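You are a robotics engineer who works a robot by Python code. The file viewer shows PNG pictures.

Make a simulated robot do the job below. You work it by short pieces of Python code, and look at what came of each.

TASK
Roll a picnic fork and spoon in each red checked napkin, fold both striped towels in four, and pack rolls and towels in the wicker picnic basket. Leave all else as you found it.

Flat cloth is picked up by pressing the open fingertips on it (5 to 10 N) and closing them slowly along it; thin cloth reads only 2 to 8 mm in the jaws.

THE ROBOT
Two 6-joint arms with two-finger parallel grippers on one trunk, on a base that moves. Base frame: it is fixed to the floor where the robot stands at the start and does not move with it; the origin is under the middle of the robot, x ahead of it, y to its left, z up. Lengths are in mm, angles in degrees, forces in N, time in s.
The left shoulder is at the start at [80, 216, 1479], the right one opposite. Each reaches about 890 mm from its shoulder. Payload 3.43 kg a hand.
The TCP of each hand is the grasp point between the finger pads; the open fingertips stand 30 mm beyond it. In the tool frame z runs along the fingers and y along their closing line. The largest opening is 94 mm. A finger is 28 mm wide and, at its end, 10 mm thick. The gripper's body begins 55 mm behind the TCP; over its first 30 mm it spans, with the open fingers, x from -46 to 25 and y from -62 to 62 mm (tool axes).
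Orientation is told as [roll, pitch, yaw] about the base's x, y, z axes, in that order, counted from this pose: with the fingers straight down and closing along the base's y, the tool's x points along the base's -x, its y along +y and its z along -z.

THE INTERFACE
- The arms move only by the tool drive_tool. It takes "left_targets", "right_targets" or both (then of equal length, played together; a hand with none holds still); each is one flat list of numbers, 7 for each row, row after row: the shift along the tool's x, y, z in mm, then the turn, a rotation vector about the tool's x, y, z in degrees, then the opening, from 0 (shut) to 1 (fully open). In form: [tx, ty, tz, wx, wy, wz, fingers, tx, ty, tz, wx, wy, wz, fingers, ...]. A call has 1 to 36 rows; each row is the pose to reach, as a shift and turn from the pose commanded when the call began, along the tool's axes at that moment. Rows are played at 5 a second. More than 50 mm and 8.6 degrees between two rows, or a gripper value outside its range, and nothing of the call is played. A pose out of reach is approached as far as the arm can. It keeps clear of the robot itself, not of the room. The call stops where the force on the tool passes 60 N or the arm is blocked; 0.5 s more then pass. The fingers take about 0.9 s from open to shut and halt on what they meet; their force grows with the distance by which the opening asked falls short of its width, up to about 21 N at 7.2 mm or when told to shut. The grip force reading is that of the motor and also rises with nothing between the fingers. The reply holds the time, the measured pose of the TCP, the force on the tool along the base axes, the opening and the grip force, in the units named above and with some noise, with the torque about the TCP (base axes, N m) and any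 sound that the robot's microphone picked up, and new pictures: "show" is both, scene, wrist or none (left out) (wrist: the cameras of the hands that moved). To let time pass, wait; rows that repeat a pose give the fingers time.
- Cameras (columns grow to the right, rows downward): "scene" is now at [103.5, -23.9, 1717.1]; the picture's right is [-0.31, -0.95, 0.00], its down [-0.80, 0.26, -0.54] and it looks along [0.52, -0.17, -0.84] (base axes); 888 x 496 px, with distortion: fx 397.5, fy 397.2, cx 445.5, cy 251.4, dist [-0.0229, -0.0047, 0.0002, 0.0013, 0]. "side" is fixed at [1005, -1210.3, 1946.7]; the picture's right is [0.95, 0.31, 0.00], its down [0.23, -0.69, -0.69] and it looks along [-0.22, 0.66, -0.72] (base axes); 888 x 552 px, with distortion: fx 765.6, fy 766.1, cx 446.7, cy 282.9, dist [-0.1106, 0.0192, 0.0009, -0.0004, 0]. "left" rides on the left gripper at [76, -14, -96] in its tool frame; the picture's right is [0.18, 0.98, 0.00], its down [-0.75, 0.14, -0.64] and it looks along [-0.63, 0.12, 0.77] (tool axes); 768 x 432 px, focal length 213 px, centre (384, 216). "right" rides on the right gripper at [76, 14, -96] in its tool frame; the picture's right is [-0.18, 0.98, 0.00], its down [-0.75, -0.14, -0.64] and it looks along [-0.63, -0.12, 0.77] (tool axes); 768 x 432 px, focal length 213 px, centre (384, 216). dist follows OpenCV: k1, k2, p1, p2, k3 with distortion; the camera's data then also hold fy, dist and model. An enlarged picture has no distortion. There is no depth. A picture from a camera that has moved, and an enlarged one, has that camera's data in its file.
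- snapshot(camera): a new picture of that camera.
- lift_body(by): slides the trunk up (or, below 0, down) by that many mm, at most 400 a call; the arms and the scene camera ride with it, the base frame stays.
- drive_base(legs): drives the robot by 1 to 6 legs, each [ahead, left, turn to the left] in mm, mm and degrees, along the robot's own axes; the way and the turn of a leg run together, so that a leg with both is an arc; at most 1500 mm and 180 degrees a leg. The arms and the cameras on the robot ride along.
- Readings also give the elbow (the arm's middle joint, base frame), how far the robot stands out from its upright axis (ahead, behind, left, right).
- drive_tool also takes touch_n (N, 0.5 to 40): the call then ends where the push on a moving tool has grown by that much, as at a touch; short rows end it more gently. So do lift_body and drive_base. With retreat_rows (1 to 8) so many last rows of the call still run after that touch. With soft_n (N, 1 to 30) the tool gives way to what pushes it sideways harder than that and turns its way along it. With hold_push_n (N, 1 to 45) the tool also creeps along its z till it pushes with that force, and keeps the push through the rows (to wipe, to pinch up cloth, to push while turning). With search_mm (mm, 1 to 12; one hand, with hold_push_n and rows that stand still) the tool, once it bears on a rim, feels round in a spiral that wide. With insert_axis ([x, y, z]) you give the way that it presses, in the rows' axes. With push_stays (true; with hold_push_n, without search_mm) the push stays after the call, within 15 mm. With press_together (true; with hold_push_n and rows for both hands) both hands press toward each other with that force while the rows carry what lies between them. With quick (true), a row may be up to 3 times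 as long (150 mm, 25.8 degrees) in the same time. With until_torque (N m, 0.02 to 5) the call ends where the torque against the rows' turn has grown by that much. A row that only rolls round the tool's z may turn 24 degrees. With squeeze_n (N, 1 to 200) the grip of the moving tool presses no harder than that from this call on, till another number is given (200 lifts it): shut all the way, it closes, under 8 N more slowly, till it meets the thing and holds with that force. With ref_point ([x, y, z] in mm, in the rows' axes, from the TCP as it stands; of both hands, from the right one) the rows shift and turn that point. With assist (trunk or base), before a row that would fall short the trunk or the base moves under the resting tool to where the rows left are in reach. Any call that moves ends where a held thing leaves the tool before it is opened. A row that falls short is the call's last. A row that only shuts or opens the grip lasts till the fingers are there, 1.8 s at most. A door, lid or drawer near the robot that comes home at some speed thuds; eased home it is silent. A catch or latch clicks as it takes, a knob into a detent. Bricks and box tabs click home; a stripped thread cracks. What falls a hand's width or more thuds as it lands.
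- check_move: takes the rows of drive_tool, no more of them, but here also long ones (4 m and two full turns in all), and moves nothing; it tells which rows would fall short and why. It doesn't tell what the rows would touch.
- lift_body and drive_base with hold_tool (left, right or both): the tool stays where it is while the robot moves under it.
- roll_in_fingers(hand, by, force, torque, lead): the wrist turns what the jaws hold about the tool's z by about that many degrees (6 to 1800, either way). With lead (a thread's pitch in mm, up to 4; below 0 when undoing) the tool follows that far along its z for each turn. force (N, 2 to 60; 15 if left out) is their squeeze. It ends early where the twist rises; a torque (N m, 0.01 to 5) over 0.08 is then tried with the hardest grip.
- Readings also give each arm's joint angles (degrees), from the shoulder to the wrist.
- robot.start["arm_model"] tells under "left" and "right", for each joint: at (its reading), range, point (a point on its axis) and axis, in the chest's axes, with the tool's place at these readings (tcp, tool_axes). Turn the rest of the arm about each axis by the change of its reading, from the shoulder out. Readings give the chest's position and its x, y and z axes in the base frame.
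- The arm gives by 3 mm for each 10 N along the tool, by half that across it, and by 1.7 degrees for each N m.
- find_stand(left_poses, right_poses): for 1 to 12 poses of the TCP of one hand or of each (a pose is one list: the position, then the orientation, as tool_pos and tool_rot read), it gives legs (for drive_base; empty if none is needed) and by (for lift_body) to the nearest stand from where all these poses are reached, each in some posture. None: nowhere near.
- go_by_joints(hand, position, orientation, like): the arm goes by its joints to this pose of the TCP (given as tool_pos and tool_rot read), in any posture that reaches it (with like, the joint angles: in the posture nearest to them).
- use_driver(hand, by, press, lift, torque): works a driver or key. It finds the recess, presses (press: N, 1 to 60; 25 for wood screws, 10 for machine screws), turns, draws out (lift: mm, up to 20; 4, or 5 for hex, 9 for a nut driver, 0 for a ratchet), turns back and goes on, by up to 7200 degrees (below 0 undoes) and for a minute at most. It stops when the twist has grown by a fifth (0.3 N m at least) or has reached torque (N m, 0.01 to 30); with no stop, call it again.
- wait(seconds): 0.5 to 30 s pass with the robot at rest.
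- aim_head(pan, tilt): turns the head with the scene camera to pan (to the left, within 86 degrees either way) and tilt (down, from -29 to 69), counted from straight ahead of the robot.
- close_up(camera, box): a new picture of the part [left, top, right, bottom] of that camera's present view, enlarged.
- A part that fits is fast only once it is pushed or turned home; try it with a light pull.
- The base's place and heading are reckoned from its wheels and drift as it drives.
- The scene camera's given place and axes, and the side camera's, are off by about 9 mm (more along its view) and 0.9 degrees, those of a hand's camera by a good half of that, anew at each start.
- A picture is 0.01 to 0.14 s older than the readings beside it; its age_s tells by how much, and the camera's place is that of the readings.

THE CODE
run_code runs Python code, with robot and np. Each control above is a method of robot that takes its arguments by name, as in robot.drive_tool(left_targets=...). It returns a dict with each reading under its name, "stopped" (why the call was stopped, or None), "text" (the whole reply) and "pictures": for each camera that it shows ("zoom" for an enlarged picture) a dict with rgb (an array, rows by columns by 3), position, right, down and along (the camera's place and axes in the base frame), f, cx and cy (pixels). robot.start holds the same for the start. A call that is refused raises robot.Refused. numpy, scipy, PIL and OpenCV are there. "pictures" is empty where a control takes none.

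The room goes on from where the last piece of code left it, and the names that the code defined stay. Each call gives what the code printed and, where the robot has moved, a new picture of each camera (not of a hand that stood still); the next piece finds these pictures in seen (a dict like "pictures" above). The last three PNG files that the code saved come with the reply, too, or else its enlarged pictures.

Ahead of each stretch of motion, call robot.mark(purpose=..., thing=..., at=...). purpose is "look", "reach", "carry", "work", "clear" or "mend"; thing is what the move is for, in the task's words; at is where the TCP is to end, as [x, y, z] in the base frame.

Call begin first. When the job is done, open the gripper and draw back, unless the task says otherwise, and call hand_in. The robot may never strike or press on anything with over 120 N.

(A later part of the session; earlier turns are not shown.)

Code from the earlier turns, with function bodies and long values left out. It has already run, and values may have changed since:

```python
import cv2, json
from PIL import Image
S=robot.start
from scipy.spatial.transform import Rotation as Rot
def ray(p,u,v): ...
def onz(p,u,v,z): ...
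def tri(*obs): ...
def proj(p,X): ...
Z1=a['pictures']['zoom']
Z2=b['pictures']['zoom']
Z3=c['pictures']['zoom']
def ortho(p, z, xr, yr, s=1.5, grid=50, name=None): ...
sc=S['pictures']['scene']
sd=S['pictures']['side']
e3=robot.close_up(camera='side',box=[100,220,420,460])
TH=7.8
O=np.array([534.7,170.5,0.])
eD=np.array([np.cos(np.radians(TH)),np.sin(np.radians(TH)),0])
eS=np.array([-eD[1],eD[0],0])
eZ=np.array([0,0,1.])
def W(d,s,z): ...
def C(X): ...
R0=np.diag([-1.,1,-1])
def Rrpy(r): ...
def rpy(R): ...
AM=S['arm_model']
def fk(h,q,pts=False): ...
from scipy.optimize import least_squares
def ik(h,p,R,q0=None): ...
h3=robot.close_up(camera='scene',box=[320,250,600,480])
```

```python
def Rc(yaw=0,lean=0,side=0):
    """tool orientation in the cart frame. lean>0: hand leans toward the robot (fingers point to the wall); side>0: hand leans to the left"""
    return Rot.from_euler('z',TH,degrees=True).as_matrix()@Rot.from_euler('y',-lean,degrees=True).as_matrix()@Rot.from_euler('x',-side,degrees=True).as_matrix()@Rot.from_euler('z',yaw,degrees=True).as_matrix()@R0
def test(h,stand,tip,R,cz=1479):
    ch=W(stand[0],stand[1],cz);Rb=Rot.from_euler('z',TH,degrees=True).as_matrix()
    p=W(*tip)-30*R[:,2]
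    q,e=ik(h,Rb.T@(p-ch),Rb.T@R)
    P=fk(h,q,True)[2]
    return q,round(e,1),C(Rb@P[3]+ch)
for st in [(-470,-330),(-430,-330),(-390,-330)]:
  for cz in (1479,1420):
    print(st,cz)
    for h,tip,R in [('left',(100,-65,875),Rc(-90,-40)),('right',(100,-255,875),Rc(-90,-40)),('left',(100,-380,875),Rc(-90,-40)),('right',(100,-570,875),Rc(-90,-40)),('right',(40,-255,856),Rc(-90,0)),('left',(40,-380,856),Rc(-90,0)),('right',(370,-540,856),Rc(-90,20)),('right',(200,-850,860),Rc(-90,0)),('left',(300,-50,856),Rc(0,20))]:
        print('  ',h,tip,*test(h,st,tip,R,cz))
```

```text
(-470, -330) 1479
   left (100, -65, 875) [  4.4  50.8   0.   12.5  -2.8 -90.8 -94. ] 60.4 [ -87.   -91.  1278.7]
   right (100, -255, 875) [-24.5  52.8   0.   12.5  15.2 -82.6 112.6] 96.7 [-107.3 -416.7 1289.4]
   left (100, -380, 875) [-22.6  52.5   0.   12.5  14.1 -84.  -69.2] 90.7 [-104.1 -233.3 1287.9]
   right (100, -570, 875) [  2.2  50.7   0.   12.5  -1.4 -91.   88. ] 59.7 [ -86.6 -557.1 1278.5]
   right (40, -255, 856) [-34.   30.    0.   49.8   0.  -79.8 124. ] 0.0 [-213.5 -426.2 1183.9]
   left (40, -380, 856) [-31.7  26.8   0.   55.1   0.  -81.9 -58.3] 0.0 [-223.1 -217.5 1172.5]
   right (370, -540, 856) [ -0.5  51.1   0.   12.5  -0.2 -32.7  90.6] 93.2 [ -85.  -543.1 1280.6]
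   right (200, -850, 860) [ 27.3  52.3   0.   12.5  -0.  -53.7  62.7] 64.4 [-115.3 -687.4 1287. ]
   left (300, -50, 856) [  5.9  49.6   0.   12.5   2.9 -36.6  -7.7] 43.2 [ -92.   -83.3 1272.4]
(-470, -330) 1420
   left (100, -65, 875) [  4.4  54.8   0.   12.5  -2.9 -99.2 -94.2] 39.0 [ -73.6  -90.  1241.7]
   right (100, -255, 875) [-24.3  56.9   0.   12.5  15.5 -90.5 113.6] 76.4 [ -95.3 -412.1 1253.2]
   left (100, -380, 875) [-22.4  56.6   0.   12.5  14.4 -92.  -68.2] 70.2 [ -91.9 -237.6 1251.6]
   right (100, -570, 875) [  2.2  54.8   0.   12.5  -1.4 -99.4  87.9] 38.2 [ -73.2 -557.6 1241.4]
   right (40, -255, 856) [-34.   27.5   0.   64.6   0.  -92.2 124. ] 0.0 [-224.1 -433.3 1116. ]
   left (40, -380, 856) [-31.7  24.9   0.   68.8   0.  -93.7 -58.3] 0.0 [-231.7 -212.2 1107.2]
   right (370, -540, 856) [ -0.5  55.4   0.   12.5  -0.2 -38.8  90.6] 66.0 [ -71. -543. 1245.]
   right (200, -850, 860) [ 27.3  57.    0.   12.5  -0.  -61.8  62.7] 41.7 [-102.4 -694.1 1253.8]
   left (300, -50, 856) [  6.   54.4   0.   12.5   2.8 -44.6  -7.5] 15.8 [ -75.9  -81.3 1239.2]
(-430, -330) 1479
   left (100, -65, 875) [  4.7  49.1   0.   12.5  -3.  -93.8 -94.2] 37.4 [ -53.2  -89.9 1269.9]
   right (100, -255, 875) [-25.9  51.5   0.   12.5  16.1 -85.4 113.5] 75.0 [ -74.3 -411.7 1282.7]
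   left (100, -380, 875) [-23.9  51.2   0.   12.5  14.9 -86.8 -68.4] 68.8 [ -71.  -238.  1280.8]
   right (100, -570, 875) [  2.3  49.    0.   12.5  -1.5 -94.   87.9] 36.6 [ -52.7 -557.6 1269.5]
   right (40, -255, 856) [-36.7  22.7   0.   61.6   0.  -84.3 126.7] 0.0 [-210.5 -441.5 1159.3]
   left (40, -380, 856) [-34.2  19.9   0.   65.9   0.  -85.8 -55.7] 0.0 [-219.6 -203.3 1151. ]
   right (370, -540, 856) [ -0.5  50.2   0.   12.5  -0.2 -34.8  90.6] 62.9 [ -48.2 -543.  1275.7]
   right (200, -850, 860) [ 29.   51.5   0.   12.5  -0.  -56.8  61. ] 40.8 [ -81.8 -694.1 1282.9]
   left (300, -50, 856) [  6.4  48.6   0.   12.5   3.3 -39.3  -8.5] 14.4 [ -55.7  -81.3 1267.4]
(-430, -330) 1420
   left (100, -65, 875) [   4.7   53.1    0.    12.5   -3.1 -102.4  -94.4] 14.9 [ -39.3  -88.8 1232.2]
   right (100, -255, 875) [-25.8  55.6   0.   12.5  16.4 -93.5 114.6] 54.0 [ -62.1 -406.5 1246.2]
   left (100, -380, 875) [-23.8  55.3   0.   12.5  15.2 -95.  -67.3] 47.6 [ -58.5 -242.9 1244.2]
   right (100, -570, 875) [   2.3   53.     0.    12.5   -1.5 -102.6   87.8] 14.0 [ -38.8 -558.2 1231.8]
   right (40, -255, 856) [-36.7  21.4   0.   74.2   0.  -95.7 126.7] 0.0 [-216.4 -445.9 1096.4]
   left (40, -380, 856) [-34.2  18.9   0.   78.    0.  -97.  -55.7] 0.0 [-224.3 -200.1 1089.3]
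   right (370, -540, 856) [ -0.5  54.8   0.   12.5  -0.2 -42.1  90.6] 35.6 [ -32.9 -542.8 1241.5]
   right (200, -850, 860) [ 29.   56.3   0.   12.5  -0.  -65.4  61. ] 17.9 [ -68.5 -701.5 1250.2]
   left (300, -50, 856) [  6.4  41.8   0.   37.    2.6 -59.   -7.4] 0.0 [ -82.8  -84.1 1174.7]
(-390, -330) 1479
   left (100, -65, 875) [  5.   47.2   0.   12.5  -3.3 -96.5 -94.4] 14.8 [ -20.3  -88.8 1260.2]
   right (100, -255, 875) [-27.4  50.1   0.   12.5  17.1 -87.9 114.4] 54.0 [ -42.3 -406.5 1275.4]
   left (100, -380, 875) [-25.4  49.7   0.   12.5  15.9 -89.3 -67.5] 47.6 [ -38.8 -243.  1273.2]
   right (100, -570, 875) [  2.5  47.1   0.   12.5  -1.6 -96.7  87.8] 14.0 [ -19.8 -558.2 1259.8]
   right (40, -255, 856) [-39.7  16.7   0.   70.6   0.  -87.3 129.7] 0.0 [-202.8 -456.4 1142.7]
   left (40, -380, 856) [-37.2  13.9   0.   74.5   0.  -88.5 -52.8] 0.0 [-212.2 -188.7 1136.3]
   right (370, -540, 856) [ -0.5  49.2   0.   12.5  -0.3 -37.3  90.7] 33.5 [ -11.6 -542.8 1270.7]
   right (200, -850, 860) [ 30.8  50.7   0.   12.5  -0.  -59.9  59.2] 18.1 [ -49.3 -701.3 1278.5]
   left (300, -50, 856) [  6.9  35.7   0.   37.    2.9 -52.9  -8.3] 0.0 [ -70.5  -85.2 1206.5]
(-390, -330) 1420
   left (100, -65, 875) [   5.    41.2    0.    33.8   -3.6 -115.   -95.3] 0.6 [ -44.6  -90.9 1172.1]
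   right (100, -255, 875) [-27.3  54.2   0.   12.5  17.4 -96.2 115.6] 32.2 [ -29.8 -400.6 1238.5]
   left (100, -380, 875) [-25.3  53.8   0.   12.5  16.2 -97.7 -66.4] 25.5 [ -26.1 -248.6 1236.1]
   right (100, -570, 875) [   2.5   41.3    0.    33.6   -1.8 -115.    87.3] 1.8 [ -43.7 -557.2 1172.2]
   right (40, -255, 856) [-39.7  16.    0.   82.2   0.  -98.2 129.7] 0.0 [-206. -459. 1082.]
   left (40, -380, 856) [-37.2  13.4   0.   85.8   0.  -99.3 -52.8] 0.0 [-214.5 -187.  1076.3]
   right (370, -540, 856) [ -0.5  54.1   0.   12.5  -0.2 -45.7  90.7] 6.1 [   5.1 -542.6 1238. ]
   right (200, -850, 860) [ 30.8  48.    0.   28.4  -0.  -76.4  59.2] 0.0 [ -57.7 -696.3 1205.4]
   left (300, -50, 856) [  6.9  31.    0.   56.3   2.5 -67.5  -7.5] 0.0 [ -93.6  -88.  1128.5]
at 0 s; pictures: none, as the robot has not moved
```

```python
H3=h3['pictures']['zoom'];E3=e3['pictures']['zoom']
print('floor cloth',C(onz(H3,235,337,0)),C(onz(H3,543,190,0)),'leg',C(onz(H3,280,470,0)),C(onz(H3,262,478,0)),C(onz(E3,712,312,0)))
L0=S['pictures']['left'];Rr0=S['pictures']['right']
X,e=tri((H3,600,131),(L0,200,62));print('purple',C(X),e)
X,e=tri((Rr0,341,96),(L0,200,62));print('purple',C(X),e)
X,e=tri((Rr0,268,122),(L0,100,54));print('purple2',C(X),e)
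X,e=tri((H3,415,108),(L0,287,122));print('tray',C(X),e)
def test(h,stand,tip,R,cz=1479):
    ch=W(stand[0],stand[1],cz);Rb=Rot.from_euler('z',TH+(stand[2] if len(stand)>2 else 0),degrees=True).as_matrix()
    p=W(*tip)-30*R[:,2]
    q,e=ik(h,Rb.T@(p-ch),Rb.T@R)
    P=fk(h,q,True)[2]
    return q,round(e,1),C(Rb@P[3]+ch)
for st in [(-335,-345,0),(-345,-345,8)]:
  for cz in (1479,1440):
    print(st,cz)
    for h,tip,R in [('left',(95,-65,878),Rc(-90,-35)),('right',(95,-255,878),Rc(-90,-35)),('left',(95,-380,878),Rc(-90,-35)),('right',(95,-570,878),Rc(-90,-35)),('right',(40,-255,856),Rc(-90,0)),('left',(40,-380,856),Rc(-90,0)),('left',(40,-65,900),Rc(-90,0)),('right',(40,-570,900),Rc(-90,0)),('right',(370,-540,856),Rc(-90,20)),('right',(200,-850,860),Rc(-90,0)),('left',(300,-50,856),Rc(0,20)),('left',(90,-380,880),Rc(-90,45))]:
        print('  ',h,tip,*test(h,st,tip,R,cz))
```

```text
floor cloth [ 7.  22.8  0. ] [   4.4 -658.2    0. ] leg [-240.4   25.3    0. ] [-238.3   58.4    0. ] [-222.3   23.5    0. ]
purple [ -30.1 -707.9  320.3] [0.4, 0.4]
purple [ -33.  -694.2  340.3] [1.0, 1.0]
purple2 [ -37.6 -992.8  323.6] [2.3, 2.3]
tray [  54.6 -382.8  558.8] [5.1, 5.1]
(-335, -345, 0) 1479
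   left (95, -65, 878) [   7.6   24.5    0.    55.1   -4.8 -114.2  -98.1] 0.0 [ -73.2 -105.1 1164.6]
   right (95, -255, 878) [-32.3  48.6   0.   12.5  17.7 -88.8 117.8] 14.1 [  -4.7 -402.4 1267.3]
   left (95, -380, 878) [-27.3  43.3   0.   21.2  15.4 -96.1 -65.4] 0.0 [ -10.7 -255.7 1240.7]
   right (95, -570, 878) [   1.1   23.6    0.    56.4   -0.7 -115.    88.8] 0.2 [ -76.4 -564.  1161.9]
   right (40, -255, 856) [-46.   11.4   0.   78.1   0.  -89.4 136. ] 0.0 [-180.4 -483.1 1131.2]
   left (40, -380, 856) [-40.3   5.1   0.   86.1   0.  -91.2 -49.7] 0.0 [-202.6 -174.  1121.5]
   left (40, -65, 900) [  12.3   -8.5    0.   108.7   -0.  -100.2 -102.3] 0.0 [-271.9 -132.9 1115.2]
   right (40, -570, 900) [   1.8   -9.6    0.   109.7    0.  -100.1   88.2] 0.0 [-279.  -559.8 1115.6]
   right (370, -540, 856) [ -2.2  40.4   0.   28.1  -1.  -48.5  92.7] 0.0 [   7.8 -550.6 1227.5]
   right (200, -850, 860) [ 32.4  35.2   0.   41.4  -0.  -76.6  57.6] 0.0 [ -53.5 -688.8 1204.4]
   left (300, -50, 856) [  9.5  22.4   0.   59.5   3.6 -62.2 -10.6] 0.0 [ -85.3 -100.9 1158.2]
   left (90, -380, 880) [-54.5  -6.5   0.   90.7 -41.  -61.3 -22.6] 0.0 [-257.7 -125.9 1114.9]
(-335, -345, 0) 1440
   left (95, -65, 878) [   7.6   25.8    0.    55.9   -5.1 -115.   -98.5] 30.1 [ -65.6 -104.1 1130.2]
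   right (95, -255, 878) [-32.2  47.4   0.   20.9  18.  -98.5 120. ] 0.0 [  -8.3 -404.9 1222.3]
   left (95, -380, 878) [ -27.3   35.6    0.    43.4   16.3 -110.1  -61.3] 0.0 [ -40.9 -240.1 1167.3]
   right (95, -570, 878) [   1.1   25.2    0.    56.6   -0.8 -115.    88.7] 33.3 [ -67.6 -564.2 1128. ]
   right (40, -255, 856) [-46.   10.9   0.   85.6   0.  -96.6 136. ] 0.0 [-182.2 -484.9 1091.4]
   left (40, -380, 856) [-40.3   4.9   0.   93.3   0.  -98.2 -49.7] 0.0 [-203.7 -173.1 1082.2]
   left (40, -65, 900) [  12.3   -7.7    0.   115.    -0.  -107.3 -102.3] 0.0 [-267.1 -131.9 1076.1]
   right (40, -570, 900) [   1.8   -8.8    0.   116.     0.  -107.2   88.2] 0.0 [-274.1 -560.  1076.3]
   right (370, -540, 856) [ -2.2  34.9   0.   45.9  -0.8 -60.8  92.4] 0.0 [ -17.7 -551.6 1164.2]
   right (200, -850, 860) [ 32.4  32.4   0.   53.7  -0.  -86.   57.6] 0.0 [ -65.2 -681.4 1153.9]
   left (300, -50, 856) [  9.5  20.9   0.   68.9   3.4 -70.1 -10.1] 0.0 [ -93.5 -102.3 1114.9]
   left (90, -380, 880) [-54.5  -7.4   0.   98.7 -38.8 -66.7 -27.7] 0.0 [-261.2 -121.  1076. ]
(-345, -345, 8) 1479
   left (95, -65, 878) [  -2.    34.9    0.    37.2   -3.6 -106.9  -96. ] 0.0 [ -59.5  -95.4 1203.3]
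   right (95, -255, 878) [-24.1  47.5   0.   12.5  17.8 -90.5 117.4] 0.9 [  11.5 -391.9 1261.9]
   left (95, -380, 878) [-34.3  49.2   0.   12.5  14.6 -89.3 -67. ] 21.6 [ -28.6 -252.6 1270.4]
   right (95, -570, 878) [  10.8   20.3    0.    60.4   -1.8 -115.    86.9] 8.5 [ -75.8 -555.2 1152.2]
   right (40, -255, 856) [-38.7   7.5   0.   83.1   0.  -90.6 136.7] 0.0 [-178.2 -486.1 1124.7]
   left (40, -380, 856) [-45.7  11.3   0.   78.1   0.  -89.4 -52.3] 0.0 [-211.  -186.  1131.1]
   left (40, -65, 900) [   1.4   -2.5    0.   102.6   -0.  -100.1  -99.3] 0.0 [-274.9 -116.8 1115.5]
   right (40, -570, 900) [ 12.7 -12.5   0.  112.3   0.  -99.8  85.3] 0.0 [-278.2 -543.9 1117.3]
   right (370, -540, 856) [  7.2  33.1   0.   41.6  -0.3 -54.8  91. ] 0.0 [  -7.  -544.1 1196. ]
   right (200, -850, 860) [ 42.8  32.7   0.   45.9  -0.  -78.6  55.2] 0.0 [ -49.7 -676.7 1194.2]
   left (300, -50, 856) [ -0.2  31.6   0.   44.3   3.2 -56.1  -9.1] 0.0 [ -76.7  -90.4 1189.9]
   left (90, -380, 880) [-57.8  -1.4   0.   85.4 -39.4 -58.1 -26.6] 0.0 [-277.8 -141.9 1116. ]
(-345, -345, 8) 1440
   left (95, -65, 878) [  -2.    32.8    0.    47.2   -3.9 -115.   -96.5] 7.6 [ -69.8  -96.5 1155.7]
   right (95, -255, 878) [ -24.1   36.8    0.    41.2   18.7 -107.8  123.1] 0.0 [ -26.9 -416.1 1172.4]
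   left (95, -380, 878) [-34.3  51.9   0.   12.5  14.8 -95.  -66.3] 6.5 [ -19.8 -256.7 1245.9]
   right (95, -570, 878) [  10.8   19.5    0.    65.2   -2.  -115.    86.7] 41.6 [ -80.4 -554.9 1110.9]
   right (40, -255, 856) [-38.7   7.2   0.   90.4   0.  -97.7 136.7] 0.0 [-179.4 -487.4 1085.3]
   left (40, -380, 856) [-45.7  10.9   0.   85.6   0.  -96.6 -52.3] 0.0 [-213.  -184.5 1091.3]
   left (40, -65, 900) [   1.4   -1.7    0.   108.8   -0.  -107.1  -99.3] 0.0 [-270.3 -116.1 1076.8]
   right (40, -570, 900) [  12.7  -11.8    0.   118.7    0.  -107.    85.3] 0.0 [-273.5 -544.3 1077.8]
   right (370, -540, 856) [  7.2  30.    0.   54.3  -0.3 -64.3  90.9] 0.0 [ -22.7 -544.4 1145. ]
   right (200, -850, 860) [ 42.8  30.4   0.   57.   -0.  -87.4  55.2] 0.0 [ -59.3 -670.1 1146.3]
   left (300, -50, 856) [ -0.2  28.8   0.   56.3   2.9 -65.3  -8.5] 0.0 [ -90.8  -92.3 1140.5]
   left (90, -380, 880) [-57.7  -2.4   0.   93.5 -37.  -63.8 -31.7] 0.0 [-281.9 -137.1 1076.5]
at 0 s; pictures: none, as the robot has not moved
```

```python
from scipy.spatial.transform import Slerp
from scipy.interpolate import PchipInterpolator
CMD={};LAST={}
def sync(r,hands=('left','right')):
    for h in hands:
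        CMD[h]=[np.array(r[h+'_tool_pos'],float),Rrpy(r[h+'_tool_rot']),CMD[h][2] if h in CMD else 94.]
sync(S)
def tipof(r,h):
    R=Rrpy(r[h+'_tool_rot']);return C(np.array(r[h+'_tool_pos'])+30*R[:,2])
def rep(r,hands=('left','right')):
    LAST.update(r)
    print('t',r['time_s'],'stopped',r['stopped'])
    for h in hands:
        if h+'_tool_pos' in r: print(' ',h,'tip',tipof(r,h),'rot',r[h+'_tool_rot'],'F',r[h+'_ft_force'],'w',r[h+'_width'],'g',r[h+'_grasp_force'],'q',r.get(h+'_joint angles'))
    ex=[l for l in r['text'].split('\n') if ':' not in l or l.split(':')[0] not in r]
    if ex: print('  |',' / '.join(ex))
def P(d,s,z,R,w):
    """pose by fingertip centre in the cart frame"""
    return (W(d,s,z)-30*R[:,2],R,float(w))
def cur(h): return tuple(CMD[h])
def curtip(h): return C(CMD[h][0]+30*CMD[h][1][:,2])
def spline(h,wps,ns,start=None):
    """smooth path from the commanded pose through the poses wps, ns rows for each stretch"""
    w=[start or cur(h)]+list(wps);t=np.r_[0,np.cumsum(ns)]
    tips=np.array([p[0]+30*p[1][:,2] for p in w]);tt=np.arange(1,t[-1]+1)
    T=PchipInterpolator(t,tips)(tt);Rs=Slerp(t,Rot.from_matrix([p[1] for p in w]))(tt).as_matrix()
    ws=np.interp(tt,t,[p[2] for p in w])
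    return [(T[i]-30*Rs[i][:,2],Rs[i],ws[i]) for i in range(len(tt))]
def rows(h,poses):
    p0,Q,_=CMD[h];out=[]
    for p,R,w in poses:
        out+=list(Q.T@(p-p0))+list(np.degrees(Rot.from_matrix(Q.T@R).as_rotvec()))+[float(np.clip(w/94,0,1))]
    return [float(x) for x in out]
def steps(h,poses):
    pp=[cur(h)]+list(poses)
    return (round(max(np.linalg.norm(a[0]-b[0]) for a,b in zip(pp,pp[1:])),1),round(max(np.degrees(Rot.from_matrix(a[1].T@b[1]).magnitude()) for a,b in zip(pp,pp[1:])),1))
def pad(d):
    n=max(len(v) for v in d.values());return {h:list(v)+[v[-1]]*(n-len(v)) for h,v in d.items()}
def chk(left=None,right=None):
    d=pad({h:v for h,v in (('left',left),('right',right)) if v})
    r=robot.check_move(**{h+'_targets':rows(h,v) for h,v in d.items()});print({h:(len(v),steps(h,v)) for h,v in d.items()},r['text']);return r
def go(left=None,right=None,**kw):
    d=pad({h:v for h,v in (('left',left),('right',right)) if v})
    r=robot.drive_tool(**{h+'_targets':rows(h,v) for h,v in d.items()},**kw)
    for h,v in d.items(): CMD[h]=list(v[-1])
    if r['stopped'] or 'hold_push_n' in kw or 'touch_n' in kw: sync(r,d.keys())
    rep(r,d.keys());return r
def mark(purpose,thing,pose): robot.mark(purpose=purpose,thing=thing,at=[float(x) for x in (pose[0] if isinstance(pose,tuple) else pose)])
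tgt=W(-335,-345,0)[:2]
def r2(a): a=np.radians(a);return np.array([[np.cos(a),-np.sin(a)],[np.sin(a),np.cos(a)]])
l1=np.array([45,-205.]);p1=np.array([0.8,2.7])+r2(-0.2+2)@l1
l2=r2(-(3.8+2))@(tgt-p1);print(l2)
mark('reach','fork and spoon',W(214,-711,1057))
r=robot.drive_base(legs=[[45,-205,4],[float(l2[0]),float(l2[1]),4]])
sync(r);rep(r);print(r['robot x, y, heading'],tgt,r['chest position'])
```

```text
[194.8 -35.9]
t 4.0 stopped None
  left tip [ 178.6 -327.7  992.5] rot [0.0, 0.0, 8.3] F [0.4, -0.4, -1.6] w 94.0 g 0.1 q [-24.2, 21.8, 0.0, 87.7, 0.0, -109.5, 24.2]
  right tip [ 211.9 -711.5 1028.4] rot [0.0, -0.1, 8.3] F [-0.3, 0.2, -1.4] w 94.0 g 0.0 q [17.8, 25.1, 0.0, 89.2, 0.0, -114.2, -17.7]
[247.7, -222.4, 8.0] [ 249.6 -216.8] [245.4, -222.7, 1478.8]
at 4 s; pictures: scene, right, left, side
```

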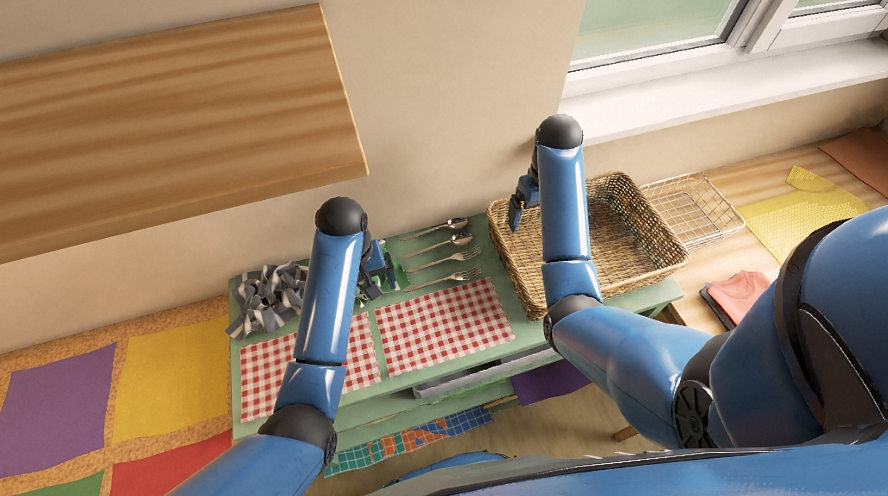

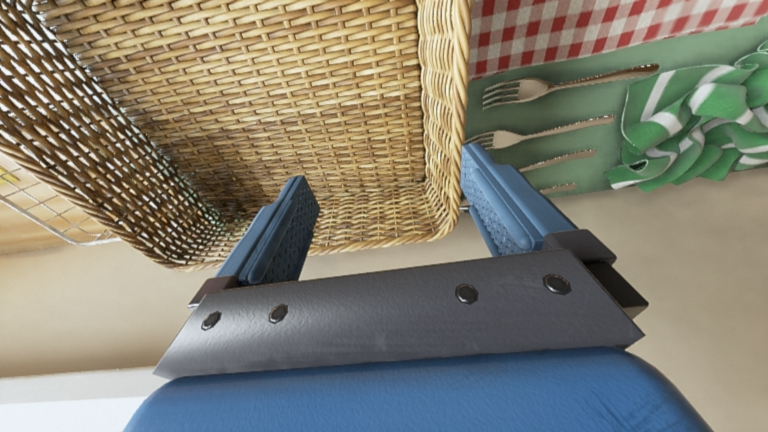

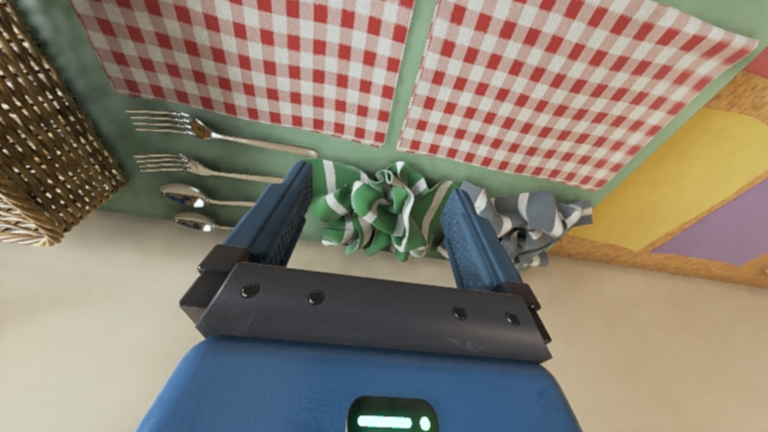

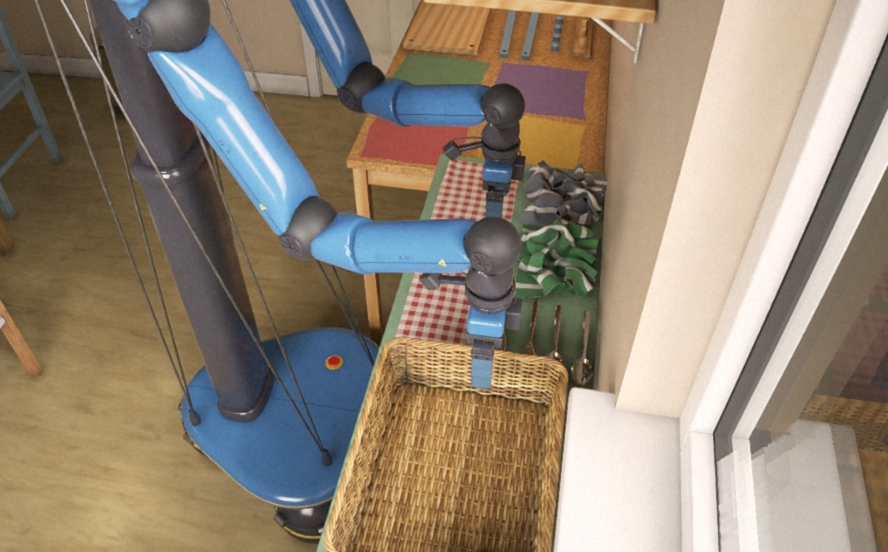

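```python
def toC(p):
    q=dict(p);M=np.stack([eD,eS,eZ]);q['position']=C(p['position'])
    for k in('right','down','along'): q[k]=M@np.array(p[k])
    return q
def oc(p,z,dr,sr,s=1.6,grid=50,name=None): return ortho(toC(p),z,dr,sr,s,grid,name)
def zoom(cam,box): return robot.close_up(camera=cam,box=[int(b) for b in box])['pictures']['zoom']
def zoomat(cam,dr,sr,z=856,m=6):
    p=robot.snapshot(camera=cam)['pictures'][cam]
    uv=proj(p,[W(d,s,z) for d in dr for s in sr]);h,w=p['rgb'].shape[:2]
    return zoom(cam,[max(0,uv[:,0].min()-m),max(0,uv[:,1].min()-m),min(w,uv[:,0].max()+m),min(h,uv[:,1].max()+m)])
V1=dict(seen)
A1=zoom('scene',[365,195,535,335]);A2=zoom('left',[100,70,340,250]);A3=zoom('right',[460,40,700,210])
```

```text
at 4 s; pictures: 016_zoom.png, 017_zoom.png, 018_zoom.png
```

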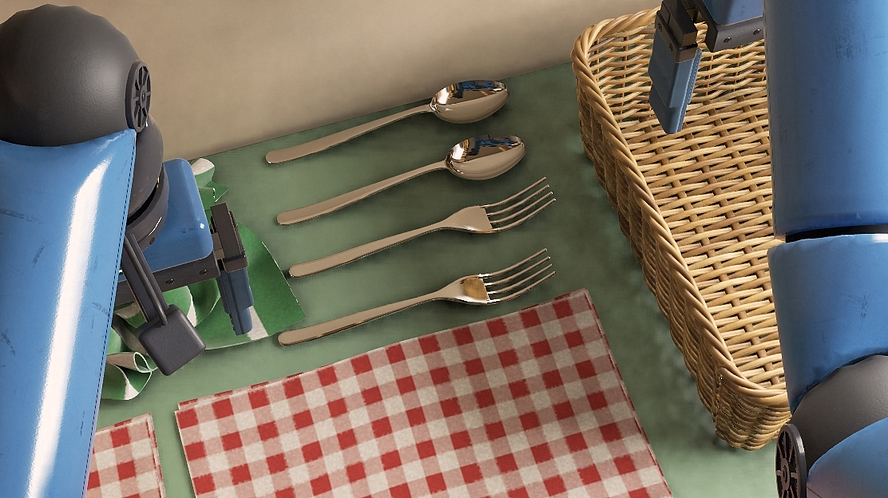

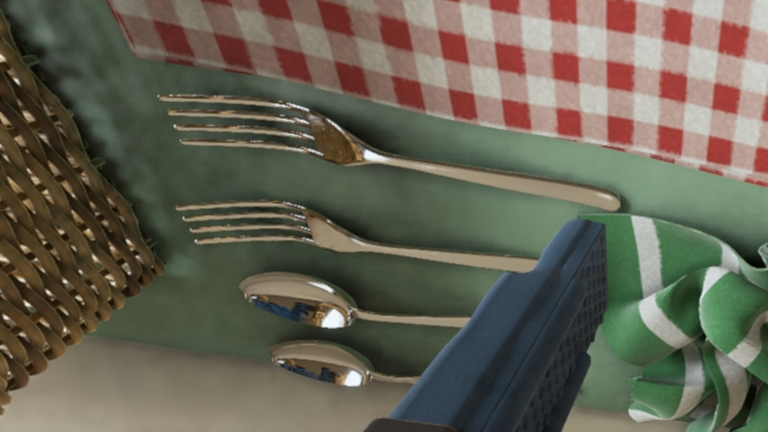

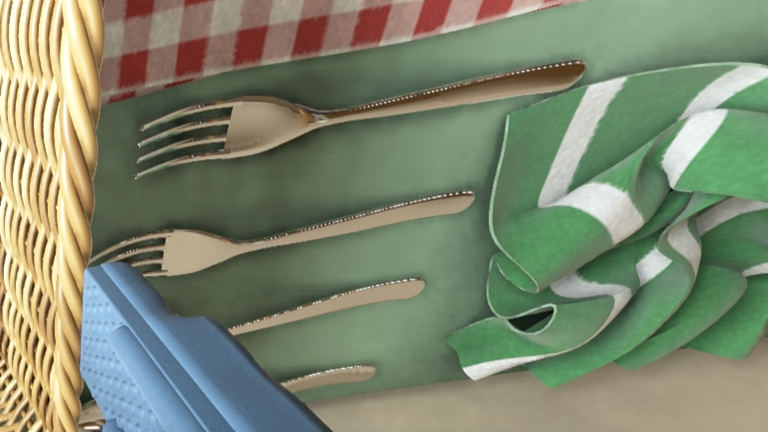

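```python
def T3(name,*obs):
    X,e=tri(*obs);print(name,C(X),e);return C(X)
T3('fork1 end',(A1,279,340),(A2,621,203),(A3,585,68))
T3('fork1 end LR',(A2,621,203),(A3,585,68))
T3('fork1 neck',(A1,440,294),(A2,372,157),(A3,322,118))
T3('fork1 neck LR',(A2,372,157),(A3,322,118))
T3('fork1 tine near',(A1,555,272),(A2,159,97),(A3,140,128))
T3('fork1 tine near LR',(A2,159,97),(A3,140,128))
T3('fork1 tine far',(A1,546,249),(A2,181,143),(A3,136,177))
T3('fork1 root near',(A1,489,303),(A2,309,110),(A3,234,98))
T3('fork1 root far',(A1,478,275),(A2,325,158),(A3,224,157))
T3('fork2 end',(A1,289,273),(A3,475,198))
T3('fork2 neck',(A1,441,225),(A2,365,246),(A3,247,246))
T3('fork2 tine near',(A1,555,199),(A2,177,208))
T3('sp1 end',(A1,277,220),(A3,426,286))
T3('sp1 neck',(A1,446,163),(A2,357,314))
T3('sp1 tip',(A1,525,148),(A2,239,286))
T3('sp2 end',(A1,266,158),(A3,376,372))
T3('sp2 neck',(A1,431,107),(A2,371,375))
T3('sp2 tip',(A1,508,92),(A2,271,350))
T3('napR far right',(A1,586,289),(A2,136,57))
T3('napR far left',(A1,178,403),(V1['left'],384,147))
T3('green corner',(A1,304,315),(A2,578,215),(A3,507,116))
oc(A1,856,(150,420),(-700,-300),3,name='o1.png');oc(V1['left'],856,(0,420),(-700,20),1.6,name='o2.png');oc(V1['scene'],856,(-20,420),(-1080,20),1.2,name='o3.png');
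```

```text
fork1 end [ 216.6 -404.1  869.5] [7.2, 9.9, 3.5]
fork1 end LR [ 219.5 -400.6  869.1] [6.3, 6.3]
fork1 neck [ 214.  -516.7  876.2] [7.5, 8.6, 3.4]
fork1 neck LR [ 216.4 -513.   876.7] [5.1, 5.1]
fork1 tine near [ 203.7 -597.1  878.7] [6.3, 7.5, 4.1]
fork1 tine near LR [ 205.4 -593.6  879.3] [4.9, 4.9]
fork1 tine far [ 223.1 -597.   879.8] [7.0, 7.5, 3.6]
fork1 root near [ 203.5 -549.4  861.5] [6.7, 8.5, 4.3]
fork1 root far [ 226.7 -549.2  862.6] [6.9, 7.6, 3.3]
fork2 end [ 259.8 -428.1  872.2] [2.0, 2.0]
fork2 neck [ 266.9 -534.8  875.6] [7.2, 7.2, 2.1]
fork2 tine near [ 268.7 -626.4  866.9] [5.3, 5.3]
sp1 end [ 304.7 -431.   872.1] [2.3, 2.3]
sp1 neck [ 324.8 -560.   864.8] [6.6, 6.6]
sp1 tip [ 318.3 -620.8  864.6] [4.9, 4.9]
sp2 end [ 358.5 -436.6  872.9] [2.3, 2.3]
sp2 neck [ 371.6 -562.7  871.1] [6.2, 6.2]
sp2 tip [ 371.2 -625.9  863.3] [4.2, 4.2]
napR far right [ 203.6 -628.8  844.1] [5.1, 5.1]
napR far left [ 236.  -322.9  774.8] [7.8, 7.8]
green corner [ 230.4 -425.9  867.4] [6.3, 8.1, 2.6]
at 4 s; pictures: o1.png, o2.png, o3.png
```

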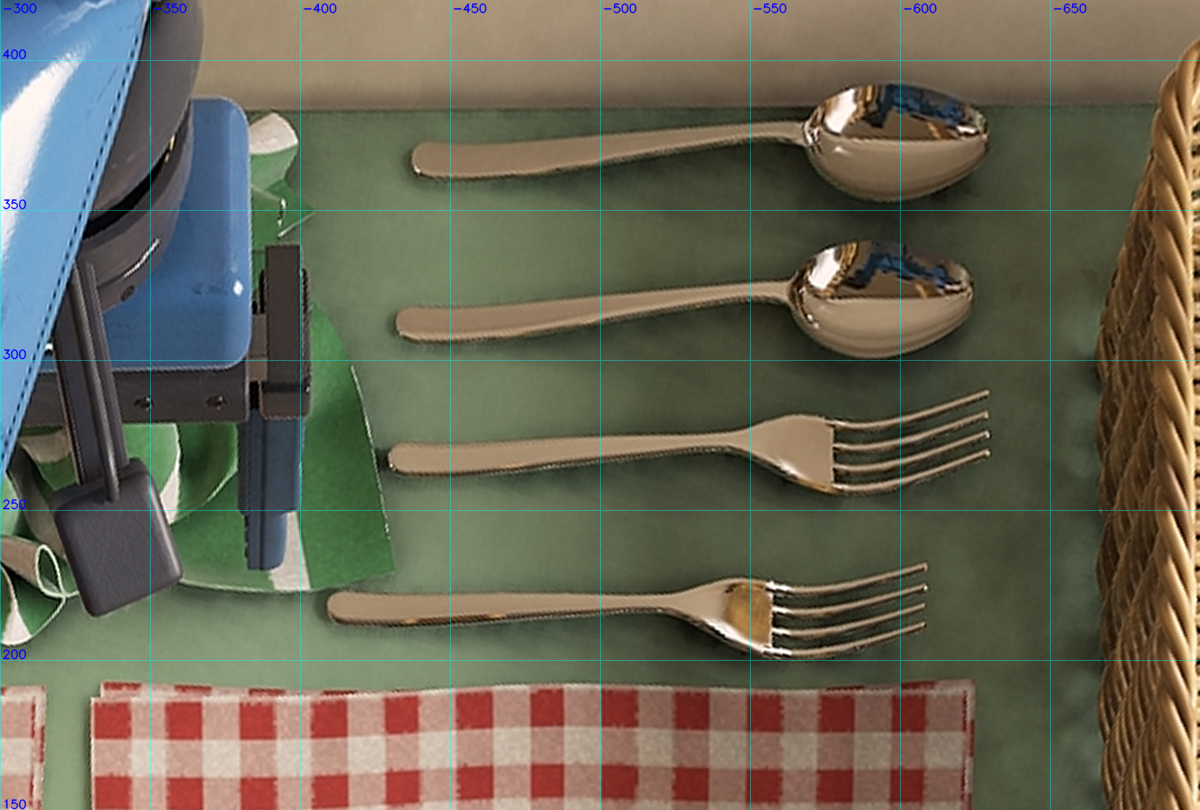

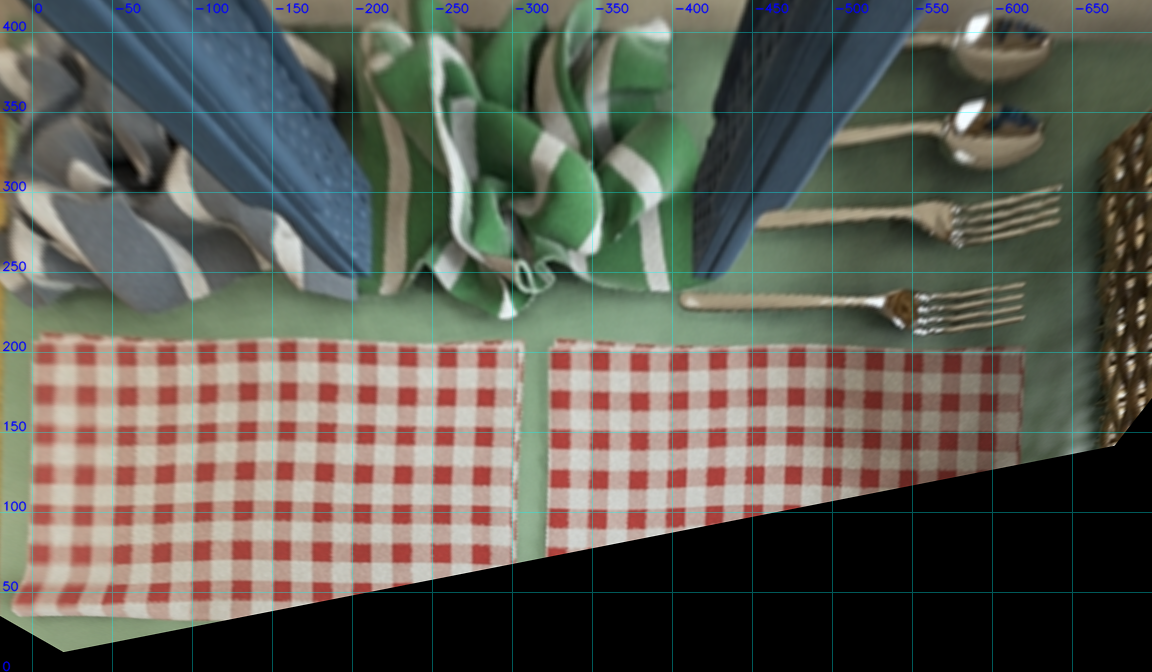

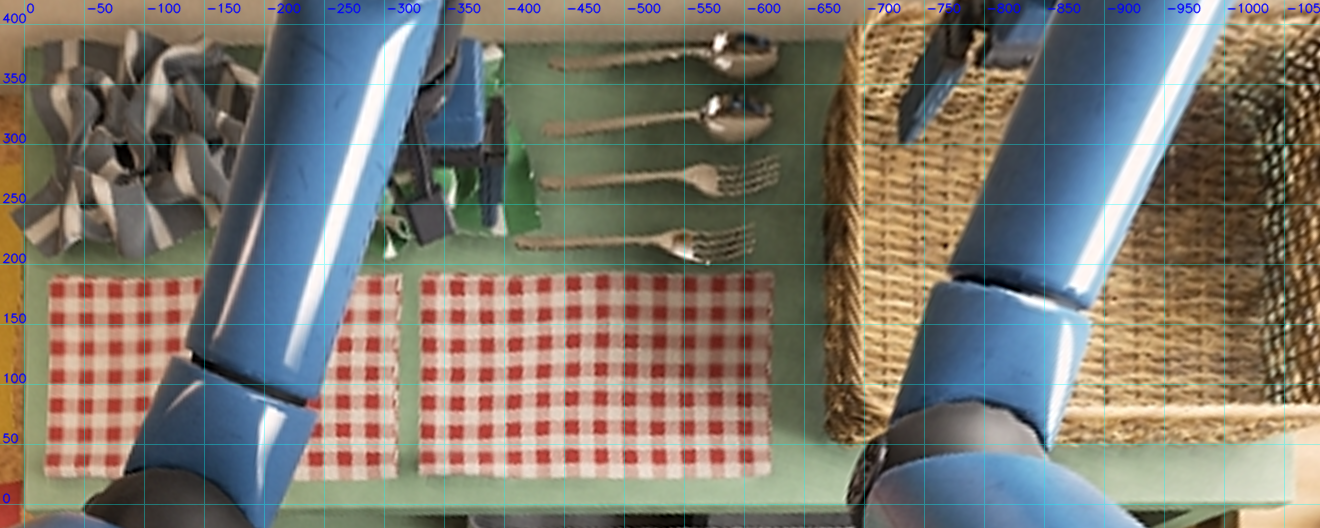

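```python
def tool2w(r,h,pts):
    R=Rrpy(r[h+'_tool_rot']);return np.array(r[h+'_tool_pos'])+np.atleast_2d(pts)@R.T
def tipcorners(w=94): return np.array([[x,sg*(w/2+t),30] for sg in(-1,1) for x,t in((14,0),(14,10),(-14,10),(-14,0))])
def overlay(p,polys,col=(255,255,0)):
    im=p['rgb'].copy()
    for pl in polys:
        uv=proj(p,pl);cv2.polylines(im,[np.round(uv*16).astype(np.int32)],True,col,1,cv2.LINE_AA,4)
    return im
R1=dict(LAST)
ims=[];FZ={}
for h in('left','right'):
    tc=tool2w(R1,h,tipcorners());row=[]
    for k in(0,1):
        c0=proj(V1[h],tc[4*k:4*k+4]).mean(0)
        z=zoom(h,[c0[0]-64,c0[1]-30,c0[0]+64,c0[1]+42]);FZ[h,k]=z
        row.append(overlay(z,[tc[4*k:4*k+4]]));print(h,k,proj(z,tc[4*k:4*k+4]).ravel())
    ims.append(np.hstack(row))
Image.fromarray(np.vstack(ims)).save('o1.png')
for nm,cam,(bw,bh) in(('o2.png','scene',(74,41)),('o3.png','side',(74,46))):
    row=[]
    for h in('left','right'):
        tc=tool2w(R1,h,tipcorners());c0=proj(V1[cam],tc).mean(0)
        z=zoom(cam,[c0[0]-bw,c0[1]-bh,c0[0]+bw,c0[1]+bh]);FZ[cam,h]=z
        row.append(overlay(z,[tc[:4],tc[4:]]));print(cam,h,proj(z,tc).ravel())
    Image.fromarray(np.vstack(row)).save(nm)
```

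```text
left 0 [430.1  82.4 331.2  65.4 348.8 291.4 436.  304.6]
left 1 [392.7  78.7 475.6  92.9 379.7 281.  305.2 269.7]
right 0 [384.6  82.1 301.2  96.4 398.7 285.7 473.7 274.3]
right 1 [342.4  78.8 442.3  61.7 424.7 289.5 336.8 302.8]
scene left [592.7 250.5 620.9 242.5 601.8 175.5 574.  183.1 321.4 326.6 291.9 334.9 278.2 264.6 307.2 256.6]
scene right [580.8 249.2 605.6 242.5 571.2 185.5 546.8 192.  343.1 313.6 317.2 320.6 287.  261.1 312.4 254.3]
side left [385.6 368.8 381.3 389.9 470.5 400.4 474.3 379.1 424.1 179.1 428.  159.9 512.7 169.3 509.1 188.6]
side right [363.5 413.1 357.6 445.4 469.9 461.2 475.1 428.7 415.9 127.3 421.1  98.7 526.3 112.6 521.7 141.3]
at 4 s; pictures: o1.png, o2.png, o3.png
```

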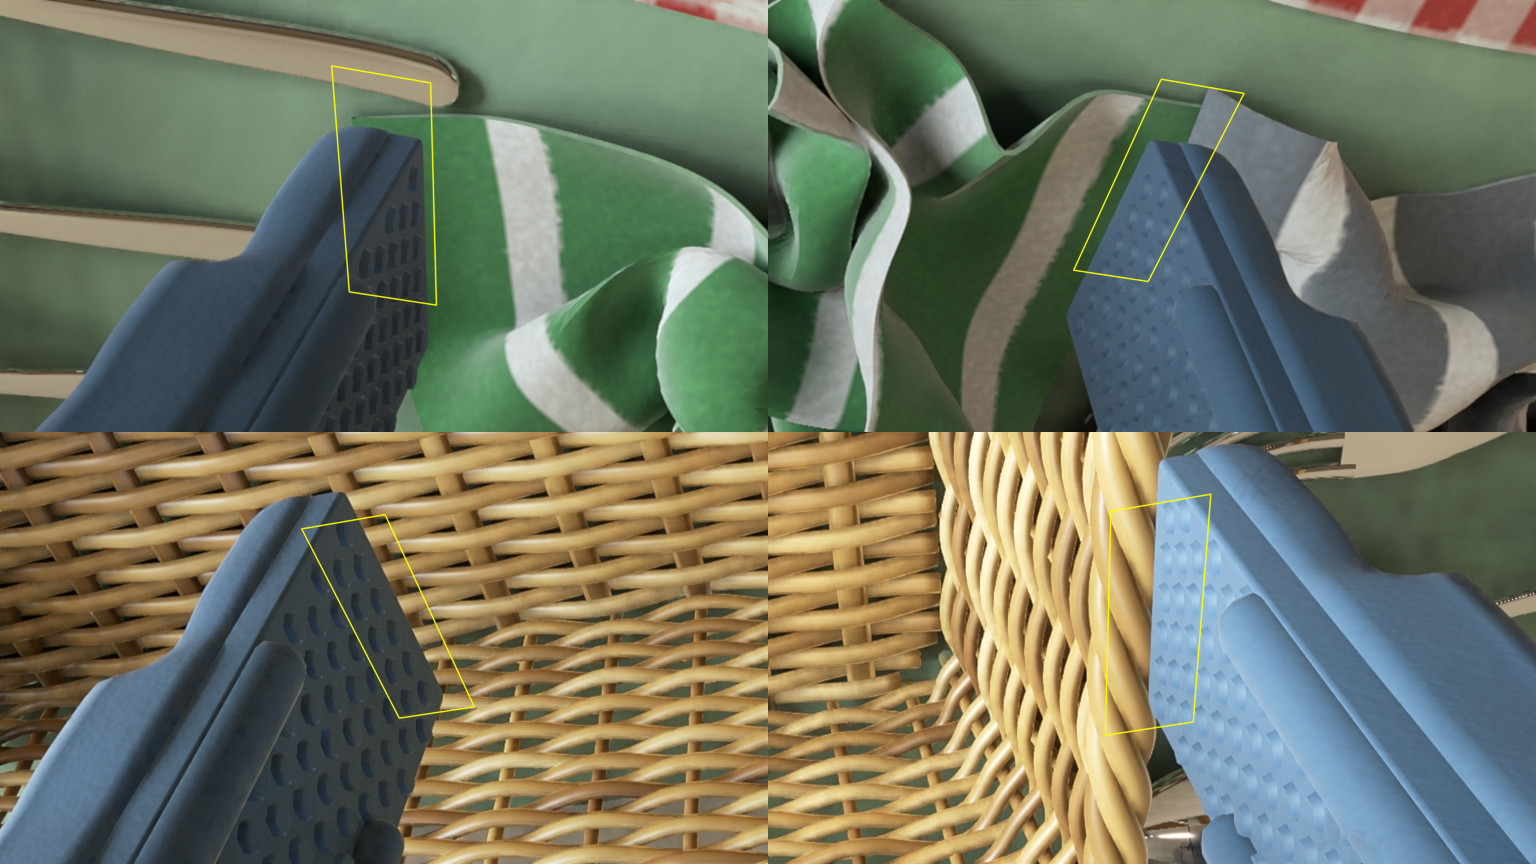

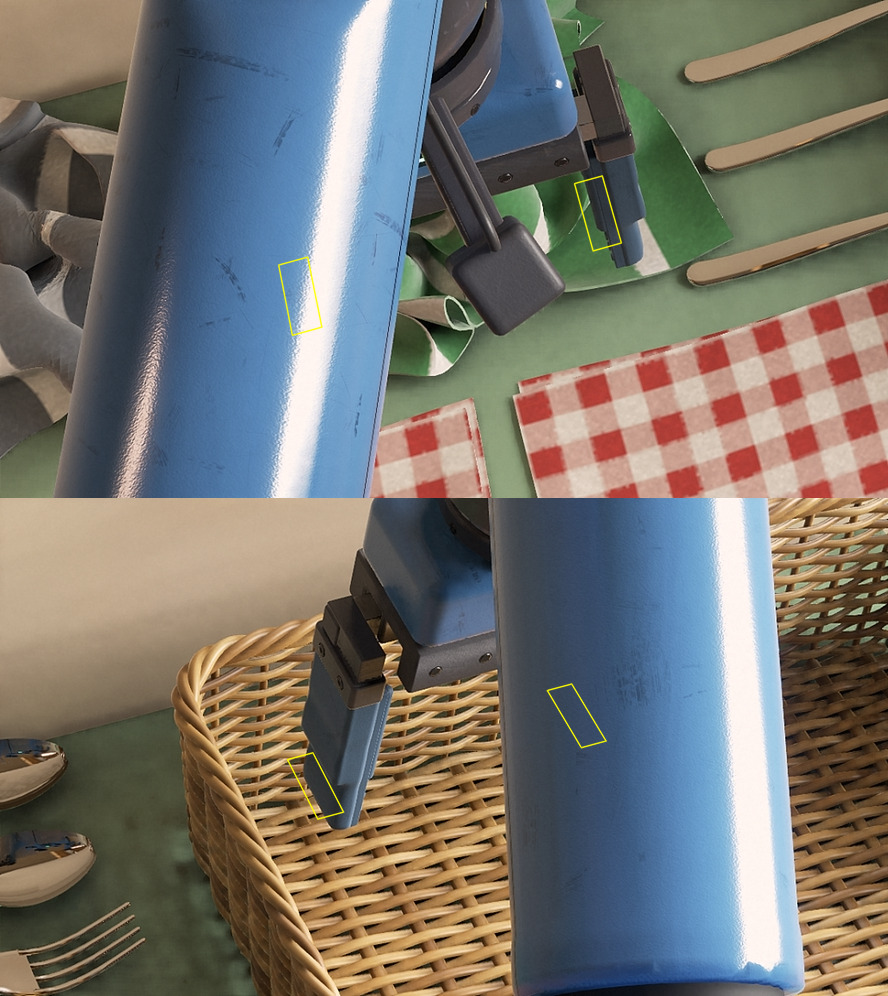

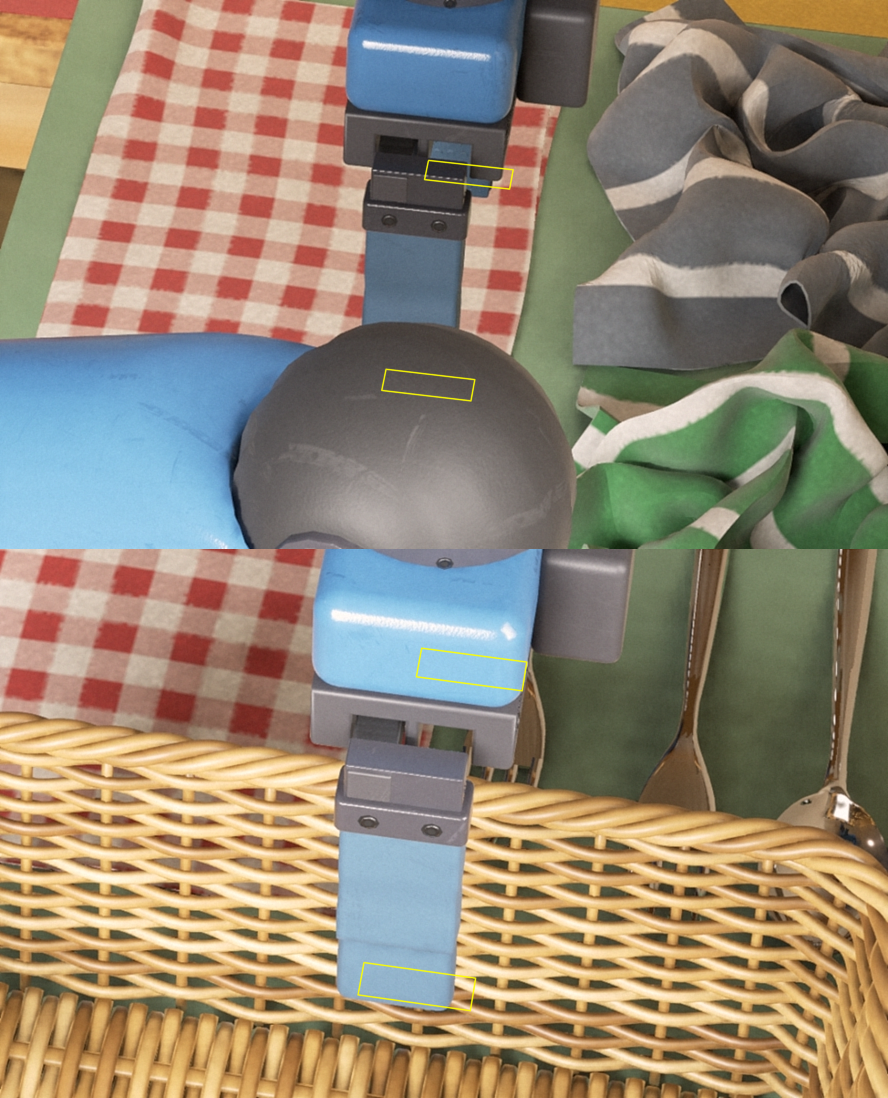

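```python
from scipy import ndimage as ndi
def redsq(p,z=860,dbg=None):
    s=3.;im=oc(p,z,(0,230),(-650,30),s,0).astype(float)
    g=cv2.GaussianBlur(im,(0,0),2.)
    ratio=g[...,1]/(g[...,0]+1)
    m=(ratio<0.56)&(g[...,0]>60)&(g[...,2]/(g[...,1]+1)>0.7)
    m=cv2.morphologyEx(m.astype(np.uint8),cv2.MORPH_OPEN,np.ones((11,11),np.uint8))
    n,lab,st,cen=cv2.connectedComponentsWithStats(m)
    out=[]
    for i in range(1,n):
        w,h,a=st[i,2]/s,st[i,3]/s,st[i,4]/s/s
        if 9<w<16.5 and 9<h<16.5 and a>0.72*w*h: out.append((230-cen[i,1]/s,30-cen[i,0]/s))
    return np.array(out)
views=[('scene',0,Z1),('side',0,Z2),('left',0,S['pictures']['left']),('right',0,S['pictures']['right']),('scene',1,V1['scene']),('scene',1,A1),('left',1,V1['left']),('right',1,V1['right'])]
import matplotlib;matplotlib.use('Agg');import matplotlib.pyplot as plt
fig,ax=plt.subplots(figsize=(16,7));SQ=[]
for i,(c,t,p) in enumerate(views):
    q=redsq(p,864 if c=='left' else 856);SQ.append(q);print(c,t,len(q))
    if len(q): ax.plot(-q[:,1],q[:,0],'o+x*^vsd'[i],label=f'{c}{t}',ms=5)
ax.legend();ax.set_aspect(1);fig.savefig('o1.png',dpi=90)
```

```text
Traceback (most recent call last):
  File "code12", line 16, in <module>
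    import matplotlib;matplotlib.use('Agg');import matplotlib.pyplot as plt
    ^^^^^^^^^^^^^^^^^
ModuleNotFoundError: No module named 'matplotlib'
at 4 s; pictures: none, as the robot has not moved
```

```python
SQ=[];im=np.full((480,1400,3),255,np.uint8);cols=[(255,0,0),(0,160,0),(0,0,255),(200,0,200),(0,0,0),(120,120,120),(0,180,200),(230,150,0)]
for i,(c,t,p) in enumerate(views):
    q=redsq(p,864 if c=='left' else 856);SQ.append(q);print(c,t,len(q))
    for d,s in q: cv2.circle(im,(int((30-s)*2),int((230-d)*2)),3,cols[i],-1)
Image.fromarray(im).save('o1.png')
```

```text
scene 0 100
side 0 152
left 0 1
right 0 14
scene 1 120
scene 1 57
left 1 120
right 1 18
at 4 s; pictures: o1.png
```

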